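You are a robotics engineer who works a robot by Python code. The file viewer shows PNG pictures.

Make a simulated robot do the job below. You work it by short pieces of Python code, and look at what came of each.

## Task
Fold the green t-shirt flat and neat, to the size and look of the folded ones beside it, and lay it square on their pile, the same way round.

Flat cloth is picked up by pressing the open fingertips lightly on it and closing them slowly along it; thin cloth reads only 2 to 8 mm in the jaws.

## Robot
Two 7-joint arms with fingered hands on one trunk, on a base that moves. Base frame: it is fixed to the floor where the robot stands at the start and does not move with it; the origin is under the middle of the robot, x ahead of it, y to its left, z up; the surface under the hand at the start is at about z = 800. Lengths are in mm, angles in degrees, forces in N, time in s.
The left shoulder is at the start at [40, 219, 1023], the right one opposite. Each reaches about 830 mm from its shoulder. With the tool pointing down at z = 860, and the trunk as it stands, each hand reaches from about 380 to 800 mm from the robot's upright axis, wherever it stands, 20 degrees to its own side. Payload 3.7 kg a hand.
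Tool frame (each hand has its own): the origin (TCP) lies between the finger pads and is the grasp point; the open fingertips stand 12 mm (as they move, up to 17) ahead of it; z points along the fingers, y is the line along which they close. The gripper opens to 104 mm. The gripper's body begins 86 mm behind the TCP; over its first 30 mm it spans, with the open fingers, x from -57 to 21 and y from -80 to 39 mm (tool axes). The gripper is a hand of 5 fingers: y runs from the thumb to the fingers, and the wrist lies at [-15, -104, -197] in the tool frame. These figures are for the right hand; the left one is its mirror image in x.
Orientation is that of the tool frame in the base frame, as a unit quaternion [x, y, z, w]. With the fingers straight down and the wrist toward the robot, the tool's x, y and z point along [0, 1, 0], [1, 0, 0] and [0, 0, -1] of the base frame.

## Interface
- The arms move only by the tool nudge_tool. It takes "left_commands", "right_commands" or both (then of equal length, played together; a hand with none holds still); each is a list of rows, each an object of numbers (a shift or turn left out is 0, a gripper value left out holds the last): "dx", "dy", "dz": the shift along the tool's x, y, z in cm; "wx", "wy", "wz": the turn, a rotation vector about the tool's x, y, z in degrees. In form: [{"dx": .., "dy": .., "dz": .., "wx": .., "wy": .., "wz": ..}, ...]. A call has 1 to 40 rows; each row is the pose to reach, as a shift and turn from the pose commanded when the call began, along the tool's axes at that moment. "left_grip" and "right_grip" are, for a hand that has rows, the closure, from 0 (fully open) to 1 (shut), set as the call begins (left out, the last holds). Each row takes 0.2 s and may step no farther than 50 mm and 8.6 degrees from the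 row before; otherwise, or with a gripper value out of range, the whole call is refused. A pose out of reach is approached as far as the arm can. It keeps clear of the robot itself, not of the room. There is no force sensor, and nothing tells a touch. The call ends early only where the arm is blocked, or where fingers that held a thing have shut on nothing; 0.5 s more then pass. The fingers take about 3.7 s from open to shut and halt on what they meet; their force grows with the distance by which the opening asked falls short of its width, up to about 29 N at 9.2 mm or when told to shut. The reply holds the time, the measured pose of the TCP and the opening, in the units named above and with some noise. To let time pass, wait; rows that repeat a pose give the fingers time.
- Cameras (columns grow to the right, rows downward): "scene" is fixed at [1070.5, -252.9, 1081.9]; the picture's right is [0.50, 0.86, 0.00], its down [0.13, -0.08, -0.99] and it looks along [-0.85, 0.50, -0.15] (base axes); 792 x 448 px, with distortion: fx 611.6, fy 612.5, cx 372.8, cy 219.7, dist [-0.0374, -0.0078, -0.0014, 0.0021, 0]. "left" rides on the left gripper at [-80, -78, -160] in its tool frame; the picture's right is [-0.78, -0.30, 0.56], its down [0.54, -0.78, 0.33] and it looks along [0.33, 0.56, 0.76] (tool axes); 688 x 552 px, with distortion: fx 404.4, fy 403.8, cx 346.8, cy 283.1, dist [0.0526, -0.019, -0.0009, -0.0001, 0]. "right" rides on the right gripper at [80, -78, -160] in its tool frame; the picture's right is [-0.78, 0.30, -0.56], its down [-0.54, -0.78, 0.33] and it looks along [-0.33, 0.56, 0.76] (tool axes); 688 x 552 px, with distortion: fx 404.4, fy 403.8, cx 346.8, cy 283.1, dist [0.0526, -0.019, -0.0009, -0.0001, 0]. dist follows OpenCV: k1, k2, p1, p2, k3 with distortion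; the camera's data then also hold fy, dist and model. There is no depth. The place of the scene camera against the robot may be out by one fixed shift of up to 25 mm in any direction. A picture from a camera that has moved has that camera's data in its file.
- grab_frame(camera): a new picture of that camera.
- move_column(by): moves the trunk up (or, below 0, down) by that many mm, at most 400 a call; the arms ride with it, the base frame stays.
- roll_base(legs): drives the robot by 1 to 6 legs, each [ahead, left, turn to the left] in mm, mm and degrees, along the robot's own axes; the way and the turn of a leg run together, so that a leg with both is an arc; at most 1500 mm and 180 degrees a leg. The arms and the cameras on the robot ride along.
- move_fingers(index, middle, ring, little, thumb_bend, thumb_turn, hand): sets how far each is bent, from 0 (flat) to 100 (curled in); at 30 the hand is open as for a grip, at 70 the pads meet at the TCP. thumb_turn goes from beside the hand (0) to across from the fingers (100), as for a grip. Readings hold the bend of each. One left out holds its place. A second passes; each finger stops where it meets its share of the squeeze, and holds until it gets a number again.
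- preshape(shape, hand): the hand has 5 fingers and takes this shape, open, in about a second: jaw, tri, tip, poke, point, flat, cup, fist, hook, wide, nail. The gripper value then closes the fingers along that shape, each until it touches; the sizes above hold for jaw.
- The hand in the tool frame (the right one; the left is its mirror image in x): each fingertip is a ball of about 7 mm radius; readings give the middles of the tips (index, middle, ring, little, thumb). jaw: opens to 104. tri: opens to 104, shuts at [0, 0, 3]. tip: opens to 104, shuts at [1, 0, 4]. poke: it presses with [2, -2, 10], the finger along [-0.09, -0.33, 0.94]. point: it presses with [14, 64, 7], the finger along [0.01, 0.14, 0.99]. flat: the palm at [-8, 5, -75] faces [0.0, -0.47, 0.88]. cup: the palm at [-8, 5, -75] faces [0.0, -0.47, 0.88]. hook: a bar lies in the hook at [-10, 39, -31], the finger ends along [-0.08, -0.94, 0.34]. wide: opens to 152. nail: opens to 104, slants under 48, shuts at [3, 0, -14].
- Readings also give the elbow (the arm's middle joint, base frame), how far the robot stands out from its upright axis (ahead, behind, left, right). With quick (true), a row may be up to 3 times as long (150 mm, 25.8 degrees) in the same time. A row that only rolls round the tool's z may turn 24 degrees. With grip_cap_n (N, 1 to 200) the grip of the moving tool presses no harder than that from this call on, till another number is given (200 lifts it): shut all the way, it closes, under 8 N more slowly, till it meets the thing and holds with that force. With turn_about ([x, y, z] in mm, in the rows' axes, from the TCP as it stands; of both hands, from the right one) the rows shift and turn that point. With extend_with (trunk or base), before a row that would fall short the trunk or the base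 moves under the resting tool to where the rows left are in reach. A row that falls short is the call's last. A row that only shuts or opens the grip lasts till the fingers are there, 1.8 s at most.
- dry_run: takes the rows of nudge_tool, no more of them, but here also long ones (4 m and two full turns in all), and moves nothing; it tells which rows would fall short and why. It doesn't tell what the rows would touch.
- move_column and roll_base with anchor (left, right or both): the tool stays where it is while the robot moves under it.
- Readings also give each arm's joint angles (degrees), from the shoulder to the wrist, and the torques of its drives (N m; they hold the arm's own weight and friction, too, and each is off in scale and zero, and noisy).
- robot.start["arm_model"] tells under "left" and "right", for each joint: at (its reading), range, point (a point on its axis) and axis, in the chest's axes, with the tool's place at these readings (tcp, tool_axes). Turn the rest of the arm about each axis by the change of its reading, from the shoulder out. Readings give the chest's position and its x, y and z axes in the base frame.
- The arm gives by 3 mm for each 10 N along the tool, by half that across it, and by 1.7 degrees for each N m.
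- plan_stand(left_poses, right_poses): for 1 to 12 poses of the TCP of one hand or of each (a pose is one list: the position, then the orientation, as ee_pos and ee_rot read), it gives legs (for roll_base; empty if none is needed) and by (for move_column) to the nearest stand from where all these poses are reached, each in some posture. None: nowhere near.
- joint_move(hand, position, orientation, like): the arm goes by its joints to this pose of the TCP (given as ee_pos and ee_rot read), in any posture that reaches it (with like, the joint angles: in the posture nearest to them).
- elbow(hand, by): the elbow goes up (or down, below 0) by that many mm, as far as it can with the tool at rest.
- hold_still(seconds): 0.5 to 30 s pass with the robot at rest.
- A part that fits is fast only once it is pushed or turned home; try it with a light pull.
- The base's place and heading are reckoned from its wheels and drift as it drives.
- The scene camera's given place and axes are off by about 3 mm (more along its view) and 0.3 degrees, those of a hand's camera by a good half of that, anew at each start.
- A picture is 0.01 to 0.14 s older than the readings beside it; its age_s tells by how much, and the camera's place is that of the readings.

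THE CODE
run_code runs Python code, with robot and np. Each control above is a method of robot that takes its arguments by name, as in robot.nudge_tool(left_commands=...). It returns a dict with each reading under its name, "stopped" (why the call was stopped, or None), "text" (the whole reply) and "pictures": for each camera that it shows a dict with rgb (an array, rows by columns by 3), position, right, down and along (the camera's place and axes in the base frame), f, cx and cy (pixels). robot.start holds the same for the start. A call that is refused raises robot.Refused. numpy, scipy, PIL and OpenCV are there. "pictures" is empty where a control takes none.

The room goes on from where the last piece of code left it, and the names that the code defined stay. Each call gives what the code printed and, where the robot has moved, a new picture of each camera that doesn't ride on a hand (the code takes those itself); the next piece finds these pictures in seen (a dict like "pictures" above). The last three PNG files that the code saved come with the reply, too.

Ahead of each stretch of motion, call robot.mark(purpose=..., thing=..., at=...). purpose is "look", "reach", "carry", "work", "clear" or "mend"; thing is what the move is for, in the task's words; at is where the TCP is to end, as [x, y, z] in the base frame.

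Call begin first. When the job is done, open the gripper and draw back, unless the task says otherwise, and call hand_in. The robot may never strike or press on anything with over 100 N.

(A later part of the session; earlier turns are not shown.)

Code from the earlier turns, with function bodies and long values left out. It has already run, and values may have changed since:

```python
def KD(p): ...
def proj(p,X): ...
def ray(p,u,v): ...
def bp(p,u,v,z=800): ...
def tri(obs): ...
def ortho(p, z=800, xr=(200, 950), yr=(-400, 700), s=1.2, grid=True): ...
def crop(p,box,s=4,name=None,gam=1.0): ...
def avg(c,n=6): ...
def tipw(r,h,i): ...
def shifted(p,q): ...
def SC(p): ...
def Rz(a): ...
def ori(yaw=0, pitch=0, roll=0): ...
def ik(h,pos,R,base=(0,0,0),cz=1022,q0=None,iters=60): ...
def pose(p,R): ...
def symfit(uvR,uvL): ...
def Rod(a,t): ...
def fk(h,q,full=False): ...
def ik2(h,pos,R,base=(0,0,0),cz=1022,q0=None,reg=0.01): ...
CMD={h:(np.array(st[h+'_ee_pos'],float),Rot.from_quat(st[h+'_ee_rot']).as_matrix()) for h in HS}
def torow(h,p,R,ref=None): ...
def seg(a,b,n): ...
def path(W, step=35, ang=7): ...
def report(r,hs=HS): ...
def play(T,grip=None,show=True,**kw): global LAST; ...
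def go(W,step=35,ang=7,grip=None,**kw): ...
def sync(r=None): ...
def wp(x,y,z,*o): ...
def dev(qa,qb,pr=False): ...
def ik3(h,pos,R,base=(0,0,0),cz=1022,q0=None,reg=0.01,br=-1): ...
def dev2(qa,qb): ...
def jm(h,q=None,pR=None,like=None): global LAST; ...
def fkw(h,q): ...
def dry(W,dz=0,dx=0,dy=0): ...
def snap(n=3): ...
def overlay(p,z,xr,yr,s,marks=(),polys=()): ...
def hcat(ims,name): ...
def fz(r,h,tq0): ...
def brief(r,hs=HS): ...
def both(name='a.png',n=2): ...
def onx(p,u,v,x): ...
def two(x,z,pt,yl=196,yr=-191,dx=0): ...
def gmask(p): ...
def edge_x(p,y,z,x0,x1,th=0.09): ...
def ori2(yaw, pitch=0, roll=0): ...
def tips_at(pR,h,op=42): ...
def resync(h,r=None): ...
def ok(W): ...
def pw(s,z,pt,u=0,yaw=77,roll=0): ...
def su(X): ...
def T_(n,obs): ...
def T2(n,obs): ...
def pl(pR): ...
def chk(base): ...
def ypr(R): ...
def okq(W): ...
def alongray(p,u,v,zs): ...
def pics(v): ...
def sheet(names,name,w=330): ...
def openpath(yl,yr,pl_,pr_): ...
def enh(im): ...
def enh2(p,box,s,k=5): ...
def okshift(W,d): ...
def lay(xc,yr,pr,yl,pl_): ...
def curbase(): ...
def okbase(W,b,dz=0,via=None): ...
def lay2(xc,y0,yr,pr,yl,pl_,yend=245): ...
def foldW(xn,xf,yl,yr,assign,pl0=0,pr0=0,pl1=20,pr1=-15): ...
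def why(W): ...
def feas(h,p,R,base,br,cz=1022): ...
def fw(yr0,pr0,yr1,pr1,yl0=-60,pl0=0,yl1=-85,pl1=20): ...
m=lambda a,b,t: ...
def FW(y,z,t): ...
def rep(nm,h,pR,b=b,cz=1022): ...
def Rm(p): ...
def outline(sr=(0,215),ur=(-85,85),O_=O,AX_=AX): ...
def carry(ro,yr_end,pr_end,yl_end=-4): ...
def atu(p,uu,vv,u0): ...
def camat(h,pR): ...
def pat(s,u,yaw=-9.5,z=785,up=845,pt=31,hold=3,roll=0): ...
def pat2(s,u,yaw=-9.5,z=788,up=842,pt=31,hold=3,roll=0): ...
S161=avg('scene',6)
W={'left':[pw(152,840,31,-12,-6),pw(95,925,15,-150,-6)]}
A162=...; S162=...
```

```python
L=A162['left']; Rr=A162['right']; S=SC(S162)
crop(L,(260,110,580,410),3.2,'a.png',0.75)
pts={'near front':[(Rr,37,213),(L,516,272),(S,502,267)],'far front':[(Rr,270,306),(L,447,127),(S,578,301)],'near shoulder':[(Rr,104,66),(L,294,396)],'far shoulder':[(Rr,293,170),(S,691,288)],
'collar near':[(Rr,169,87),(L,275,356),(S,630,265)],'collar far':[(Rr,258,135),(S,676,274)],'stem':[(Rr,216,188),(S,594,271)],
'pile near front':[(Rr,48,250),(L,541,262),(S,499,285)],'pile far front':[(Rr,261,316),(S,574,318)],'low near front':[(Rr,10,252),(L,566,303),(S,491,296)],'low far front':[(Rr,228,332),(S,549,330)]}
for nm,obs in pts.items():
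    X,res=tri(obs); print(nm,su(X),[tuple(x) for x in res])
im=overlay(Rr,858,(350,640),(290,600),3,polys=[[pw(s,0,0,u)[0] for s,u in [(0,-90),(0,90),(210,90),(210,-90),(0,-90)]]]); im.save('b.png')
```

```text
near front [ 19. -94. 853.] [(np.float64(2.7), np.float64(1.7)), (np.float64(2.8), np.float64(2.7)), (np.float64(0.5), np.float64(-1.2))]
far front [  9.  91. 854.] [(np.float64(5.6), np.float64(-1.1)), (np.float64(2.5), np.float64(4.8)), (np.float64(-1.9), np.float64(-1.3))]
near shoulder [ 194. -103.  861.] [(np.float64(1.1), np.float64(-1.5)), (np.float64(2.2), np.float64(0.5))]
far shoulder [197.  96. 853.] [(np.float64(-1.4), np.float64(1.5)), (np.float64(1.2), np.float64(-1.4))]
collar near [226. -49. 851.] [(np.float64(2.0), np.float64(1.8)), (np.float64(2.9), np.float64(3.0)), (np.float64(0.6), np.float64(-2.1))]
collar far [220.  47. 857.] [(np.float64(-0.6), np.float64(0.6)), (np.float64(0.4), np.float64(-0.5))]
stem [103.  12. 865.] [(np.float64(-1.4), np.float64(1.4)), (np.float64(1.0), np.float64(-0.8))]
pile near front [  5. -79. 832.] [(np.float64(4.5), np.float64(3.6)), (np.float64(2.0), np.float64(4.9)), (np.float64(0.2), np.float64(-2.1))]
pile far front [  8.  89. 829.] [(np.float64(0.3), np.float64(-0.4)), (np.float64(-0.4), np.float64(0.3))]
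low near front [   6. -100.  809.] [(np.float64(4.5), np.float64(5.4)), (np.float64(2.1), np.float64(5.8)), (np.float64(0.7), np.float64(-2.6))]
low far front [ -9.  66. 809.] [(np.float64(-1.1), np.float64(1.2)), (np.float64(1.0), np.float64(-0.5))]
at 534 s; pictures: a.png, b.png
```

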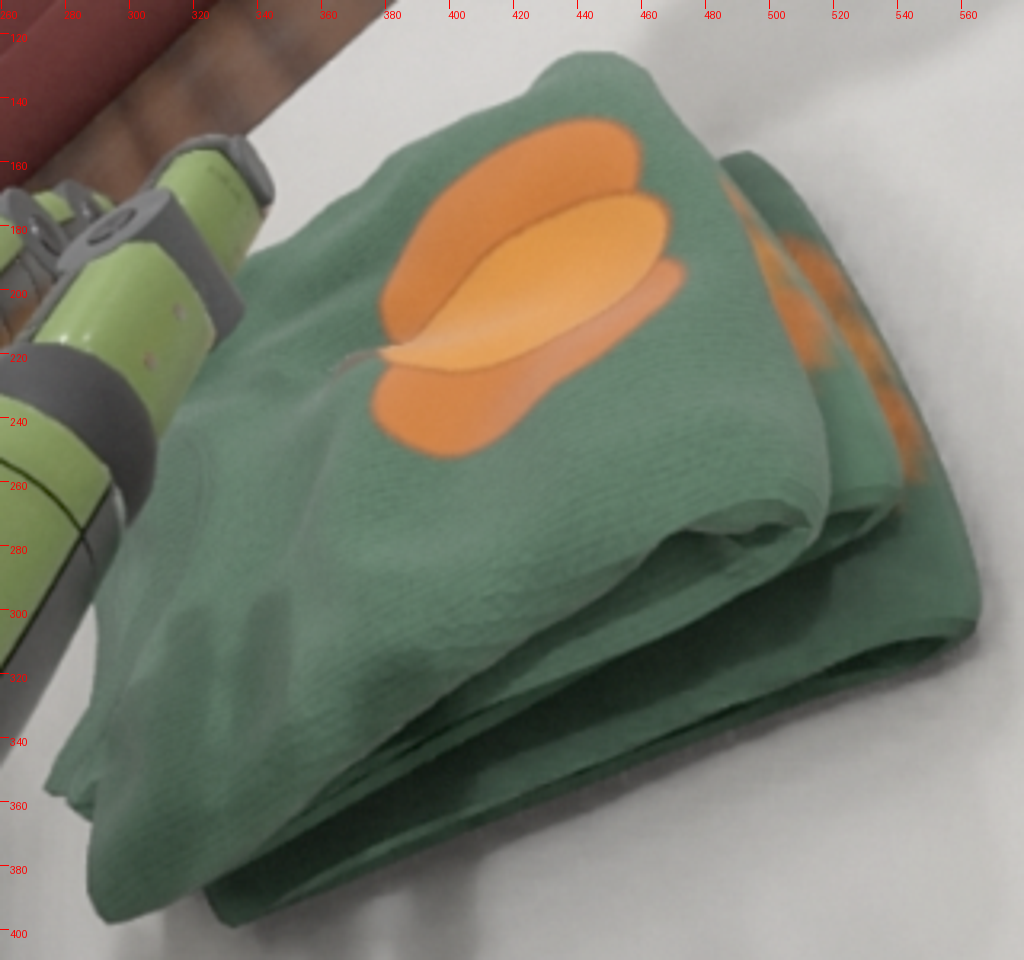

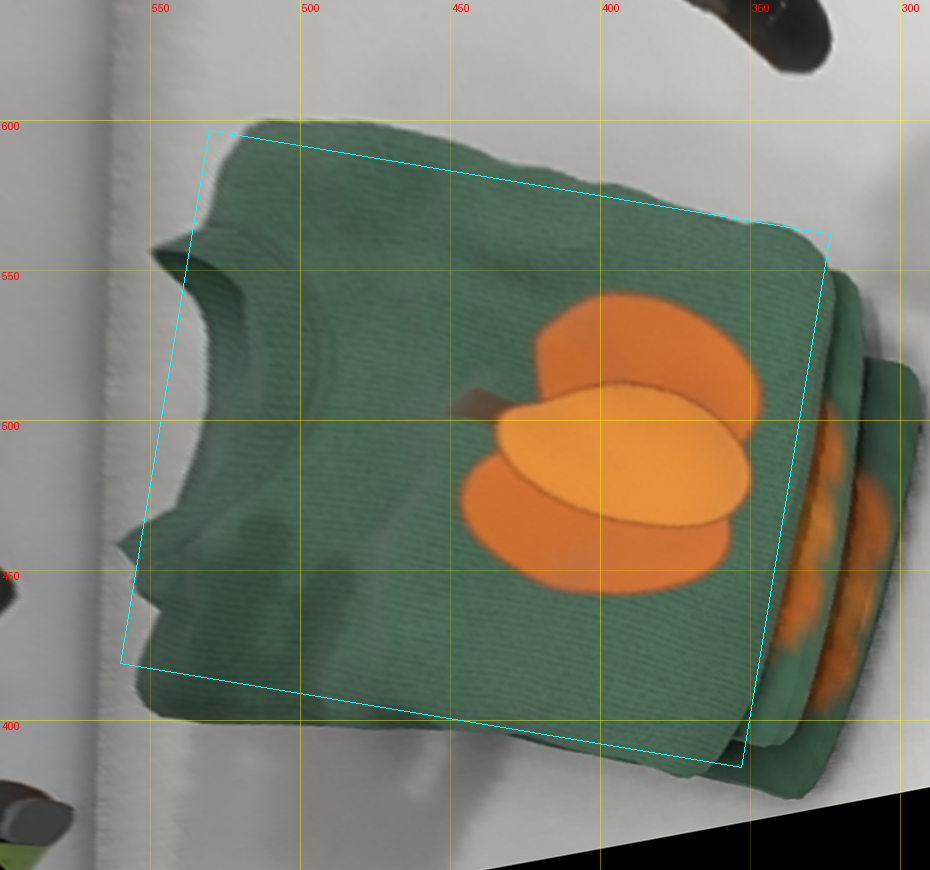

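```python
for nm,(u,v,u0) in {'near sil 1':(508,262,-80),'near sil 2':(530,257,-80),'near sil 3':(562,254,-80),'near sil 4':(590,252,-90),'sil 5':(612,259,-70),'far edge 1':(585,296,88),'far edge 2':(612,290,90),'far edge 3':(660,282,95),'mid ridge':(570,268,10),'mid ridge2':(545,277,10),'pile far top':(590,313,87),'pile far top2':(670,303,93),'low far top':(570,323,68)}.items():
    print(nm,su(atu(S,u,v,u0)))
# plane-sweep stereo between hand cameras on a grid (low-pass texture + print)
import cv2
def samp(p,X):
    uv=np.array([proj(p,x) for x in X.reshape(-1,3)]).reshape(X.shape[:-1]+(2,)).astype(np.float32)
    return cv2.remap(p['rgb'].astype(np.float32),uv[...,0],uv[...,1],cv2.INTER_LINEAR)
for nm,obs in {'pump L top':[(Rr,173,175),(L,376,237)],'pump mid bottom':[(Rr,190,268),(L,468,180)],'pump L bottom':[(Rr,167,256),(L,473,195)],'pump R bottom':[(Rr,222,278),(L,458,158)],'pump notch R':[(Rr,202,268),(L,458,171)],'pump notch L top':[(Rr,199,193),(L,384,222)],'pump L side':[(Rr,138,213),(L,405,252)]}.items():
    X,res=tri(obs); print(nm,su(X),[tuple(map(float,x)) for x in res])
```

```text
near sil 1 [ 19. -80. 862.]
near sil 2 [ 58. -80. 867.]
near sil 3 [117. -80. 867.]
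near sil 4 [179. -90. 863.]
sil 5 [207. -70. 854.]
far edge 1 [ 25.  88. 856.]
far edge 2 [ 65.  90. 861.]
far edge 3 [140.  95. 865.]
mid ridge [ 61.  10. 871.]
mid ridge2 [ 20.  10. 862.]
pile far top [ 35.  87. 832.]
pile far top2 [163.  93. 833.]
low far top [ 20.  68. 815.]
pump L top [ 87. -24. 881.] [(3.5, -4.1), (5.9, 1.3)]
pump mid bottom [ 16.  10. 857.] [(0.4, -0.4), (0.6, 0.1)]
pump L bottom [ 18. -10. 857.] [(-0.1, 0.1), (-0.1, -0.0)]
pump R bottom [ 13.  36. 861.] [(0.5, -0.5), (0.7, 0.1)]
pump notch R [ 17.  18. 862.] [(1.5, -1.5), (2.3, 0.4)]
pump notch L top [ 83.  -1. 874.] [(1.4, -1.6), (2.2, 0.5)]
pump L side [ 69. -34. 854.] [(11.3, -12.8), (18.7, 2.7)]
at 534 s; pictures: none, as the robot has not moved
```

```python
Wp=[pw(50,850,31,-42,-9.5),pw(50,800,31,-42,-9.5),pw(50,785,31,-42,-9.5)]
t=robot.dry_run(left_commands=[torow('left',*x) for x in path({'left':Wp},[28,14,5],5)['left']])['text']
print('\n'.join(l[:260] for l in t.split('\n') if 'fingertips' not in l))
print(robot.start['arm_model']['left'])
```

```text
every row is in reach
{'at': [108.7, 40.96, -67.55, 83.85, 75.04, -98.52, 39.15], 'range': [[-66.0, 170.0], [-23.0, 147.0], [-147.0, 147.0], [2.0, 144.0], [-164.0, 164.0], [-115.0, 115.0], [-172.0, 172.0]], 'point': [[38.1, 150.8, 0.6], [38.1, 219.3, 0.6], [106.2, 281.7, 23.8], [273.9, 413.3, 88.9], [336.3, 369.4, 146.9], [440.7, 245.2, 262.3], [473.8, 245.4, 218.4]], 'axis': [[0.0, -1.0, 0.0002], [-0.3223, 0.0001, 0.9466], [-0.7149, -0.6556, -0.2433], [0.5348, -0.2885, -0.7942], [-0.5245, 0.6236, -0.5797], [-0.5019, -0.7764, -0.3811], [-0.6024, -0.0024, 0.7982]], 'slides': [False, False, False, False, False, False, False], 'tcp': [545.3, 230.7, 65.1], 'tool_axes': [[-0.0026, 1.0, 0.001], [1.0, 0.0026, 0.0007], [0.0007, 0.001, -1.0]]}
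at 534 s; pictures: scene
```

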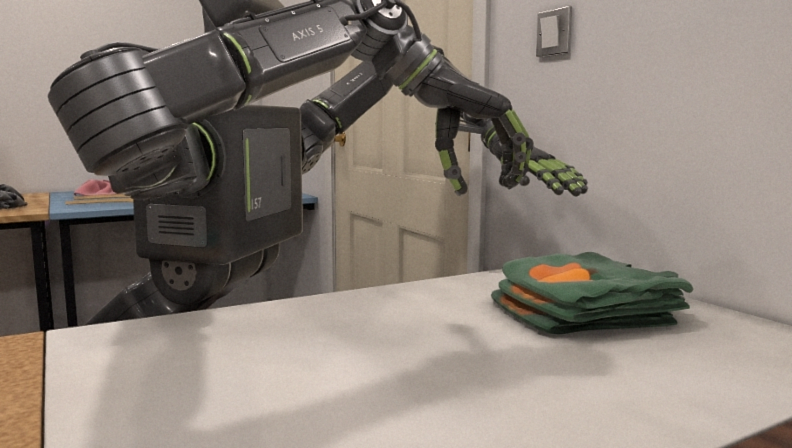

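```python
robot.mark(purpose='work',thing='green t-shirt: pat the last bulge flat',at=[float(v) for v in Wp[-1][0]])
T=path({'left':Wp},[28,14,5],5); T['left']+=[Wp[-1]]*2
r=play(T)
A163=both('a.png',2); S163=avg('scene',6); crop(S163,(420,200,720,350),3.3,'s.png',0.8)
```

```text
t 537.1 stopped None chest [33.0, 33.4, 1024.5] out [630.0, 420.0, 440.0, 550.0]
left [439.6, 396.8, 793.4] err [-0.2  2.6  8.4] [-0.3 -0.2 -0. ] open 96.0 elbow [16.9, 519.8, 1065.2]
   q [100.7, 31.2, -127.3, 100.5, -36.0, -15.8, 136.5] tq [10.41, -1.22, 2.69, 0.15, -0.25, 0.83, -0.31]
   tips [[-10.7, 96.5, -23.3], [11.1, 107.2, -19.9], [32.6, 98.4, -23.9], [54.3, 76.2, -36.6], [-40.5, 57.2, -47.4]]
at 537 s; pictures: scene, a.png, s.png
```

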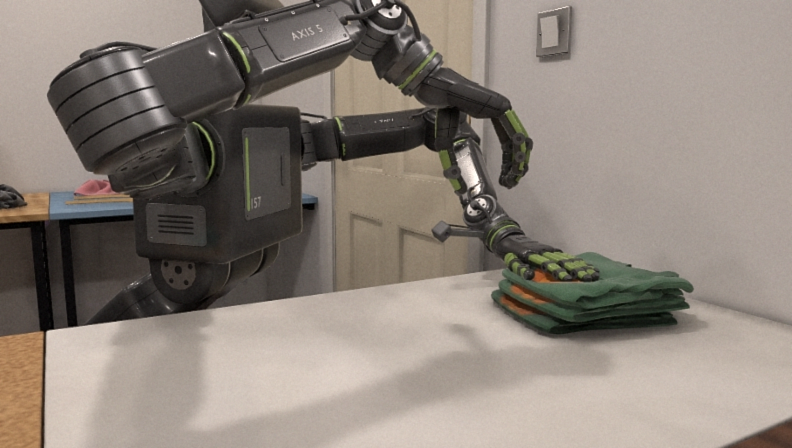

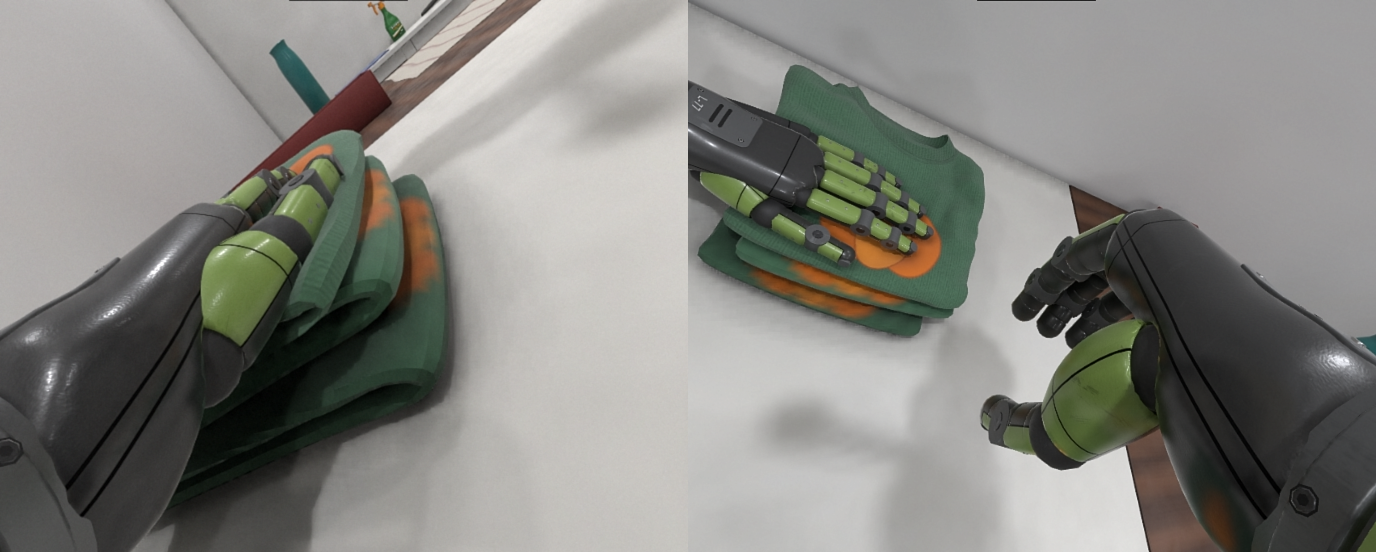

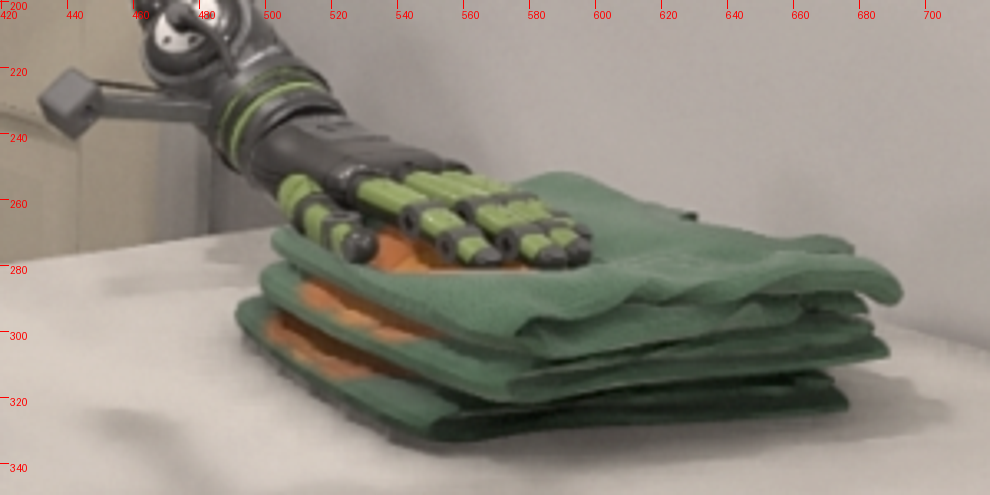

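```python
W1={'left':[pw(50,845,31,-42,-9.5)]}
W={'left':[pw(50,845,31,-42,-9.5),pw(50,950,17,-165,-6)],'right':[pw(-115,1010,10,55,65),pw(-135,1025,10,50,65)]}
if ok(W):
    robot.mark(purpose='clear',thing='green t-shirt, finished on the pile',at=[float(v) for v in W['left'][-1][0]])
    r=go(W,step=[14,24],ang=5,grip={'right':0.0})
    A164=both('a.png',4); S164=avg('scene',8); crop(S164,(470,220,720,350),4,'s.png',0.8)
    crop(A164['right'],(0,30,320,350),3,'b.png',0.8)
```

```text
t 542.9 stopped None chest [33.3, 34.0, 1024.5] out [560.0, 410.0, 530.0, 560.0]
left [317.3, 416.7, 949.3] err [-1.2  2.2 -0.7] [-0.  -0.3 -0.1] open 96.0 elbow [-94.9, 538.1, 994.9]
   q [79.0, 52.1, -59.6, 119.1, 78.3, -60.1, 18.8] tq [14.02, 2.1, 10.34, -0.29, -0.27, 0.9, -0.03]
   tips [[-10.7, 96.5, -23.3], [11.1, 107.2, -19.9], [32.6, 98.4, -23.9], [55.4, 75.9, -36.4], [-41.0, 56.2, -47.0]]
right [498.7, 198.8, 1025.5] err [-1.3  2.2  0.5] [-0.2  0.  -0. ] open 101.2 elbow [507.1, -195.0, 1084.9]
   q [109.4, 61.7, -75.8, 118.8, 85.1, -75.2, 38.5] tq [10.93, -2.0, 6.14, -2.58, -0.68, 0.6, -0.04]
   tips [[7.0, 58.4, 3.0], [-10.7, 59.0, 3.8], [-28.3, 60.4, 0.2], [-43.5, 57.3, -19.4], [-0.4, -60.4, 1.9]]
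at 543 s; pictures: scene, a.png, s.png, b.png
```

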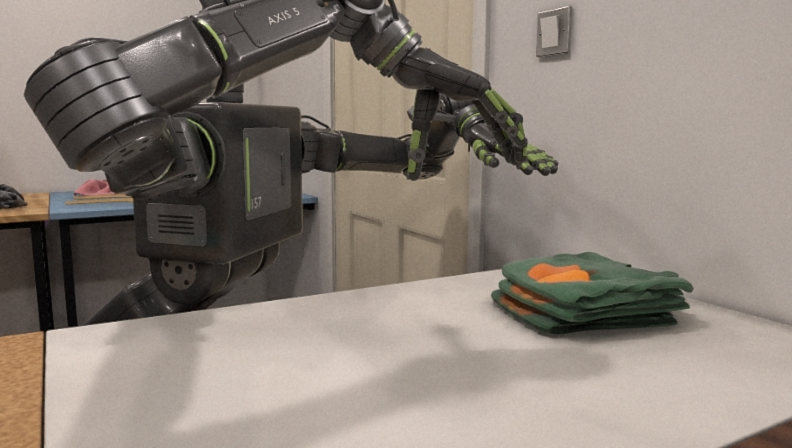

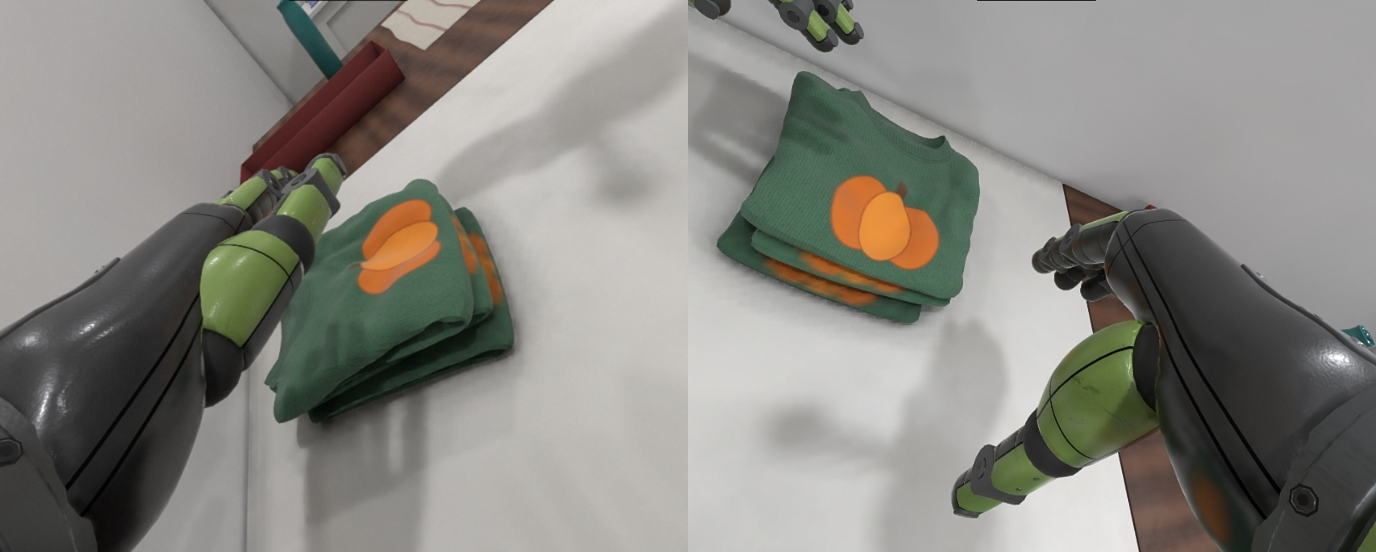

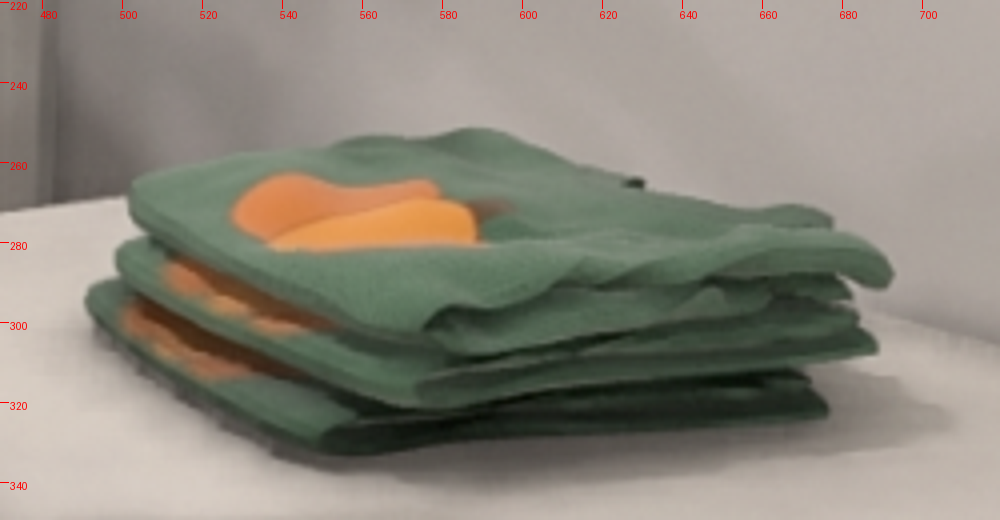

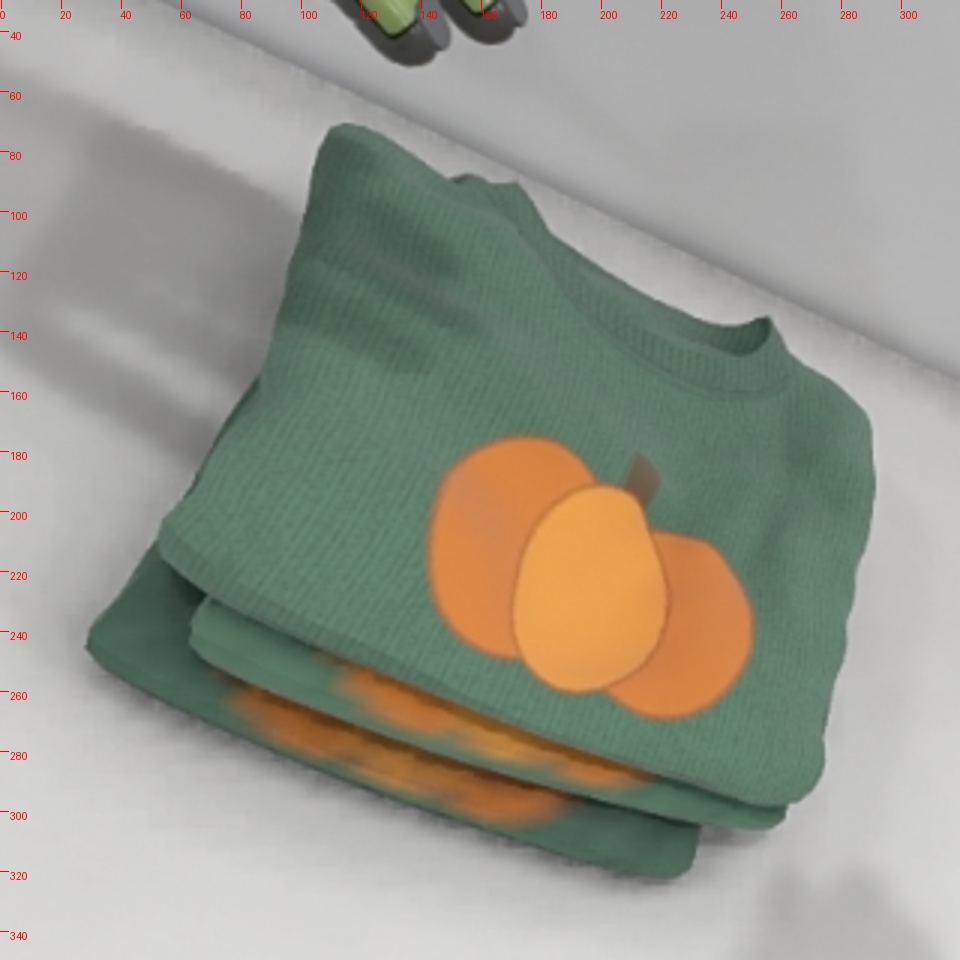

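Request:
hand_in()

```text
Handed in.
```

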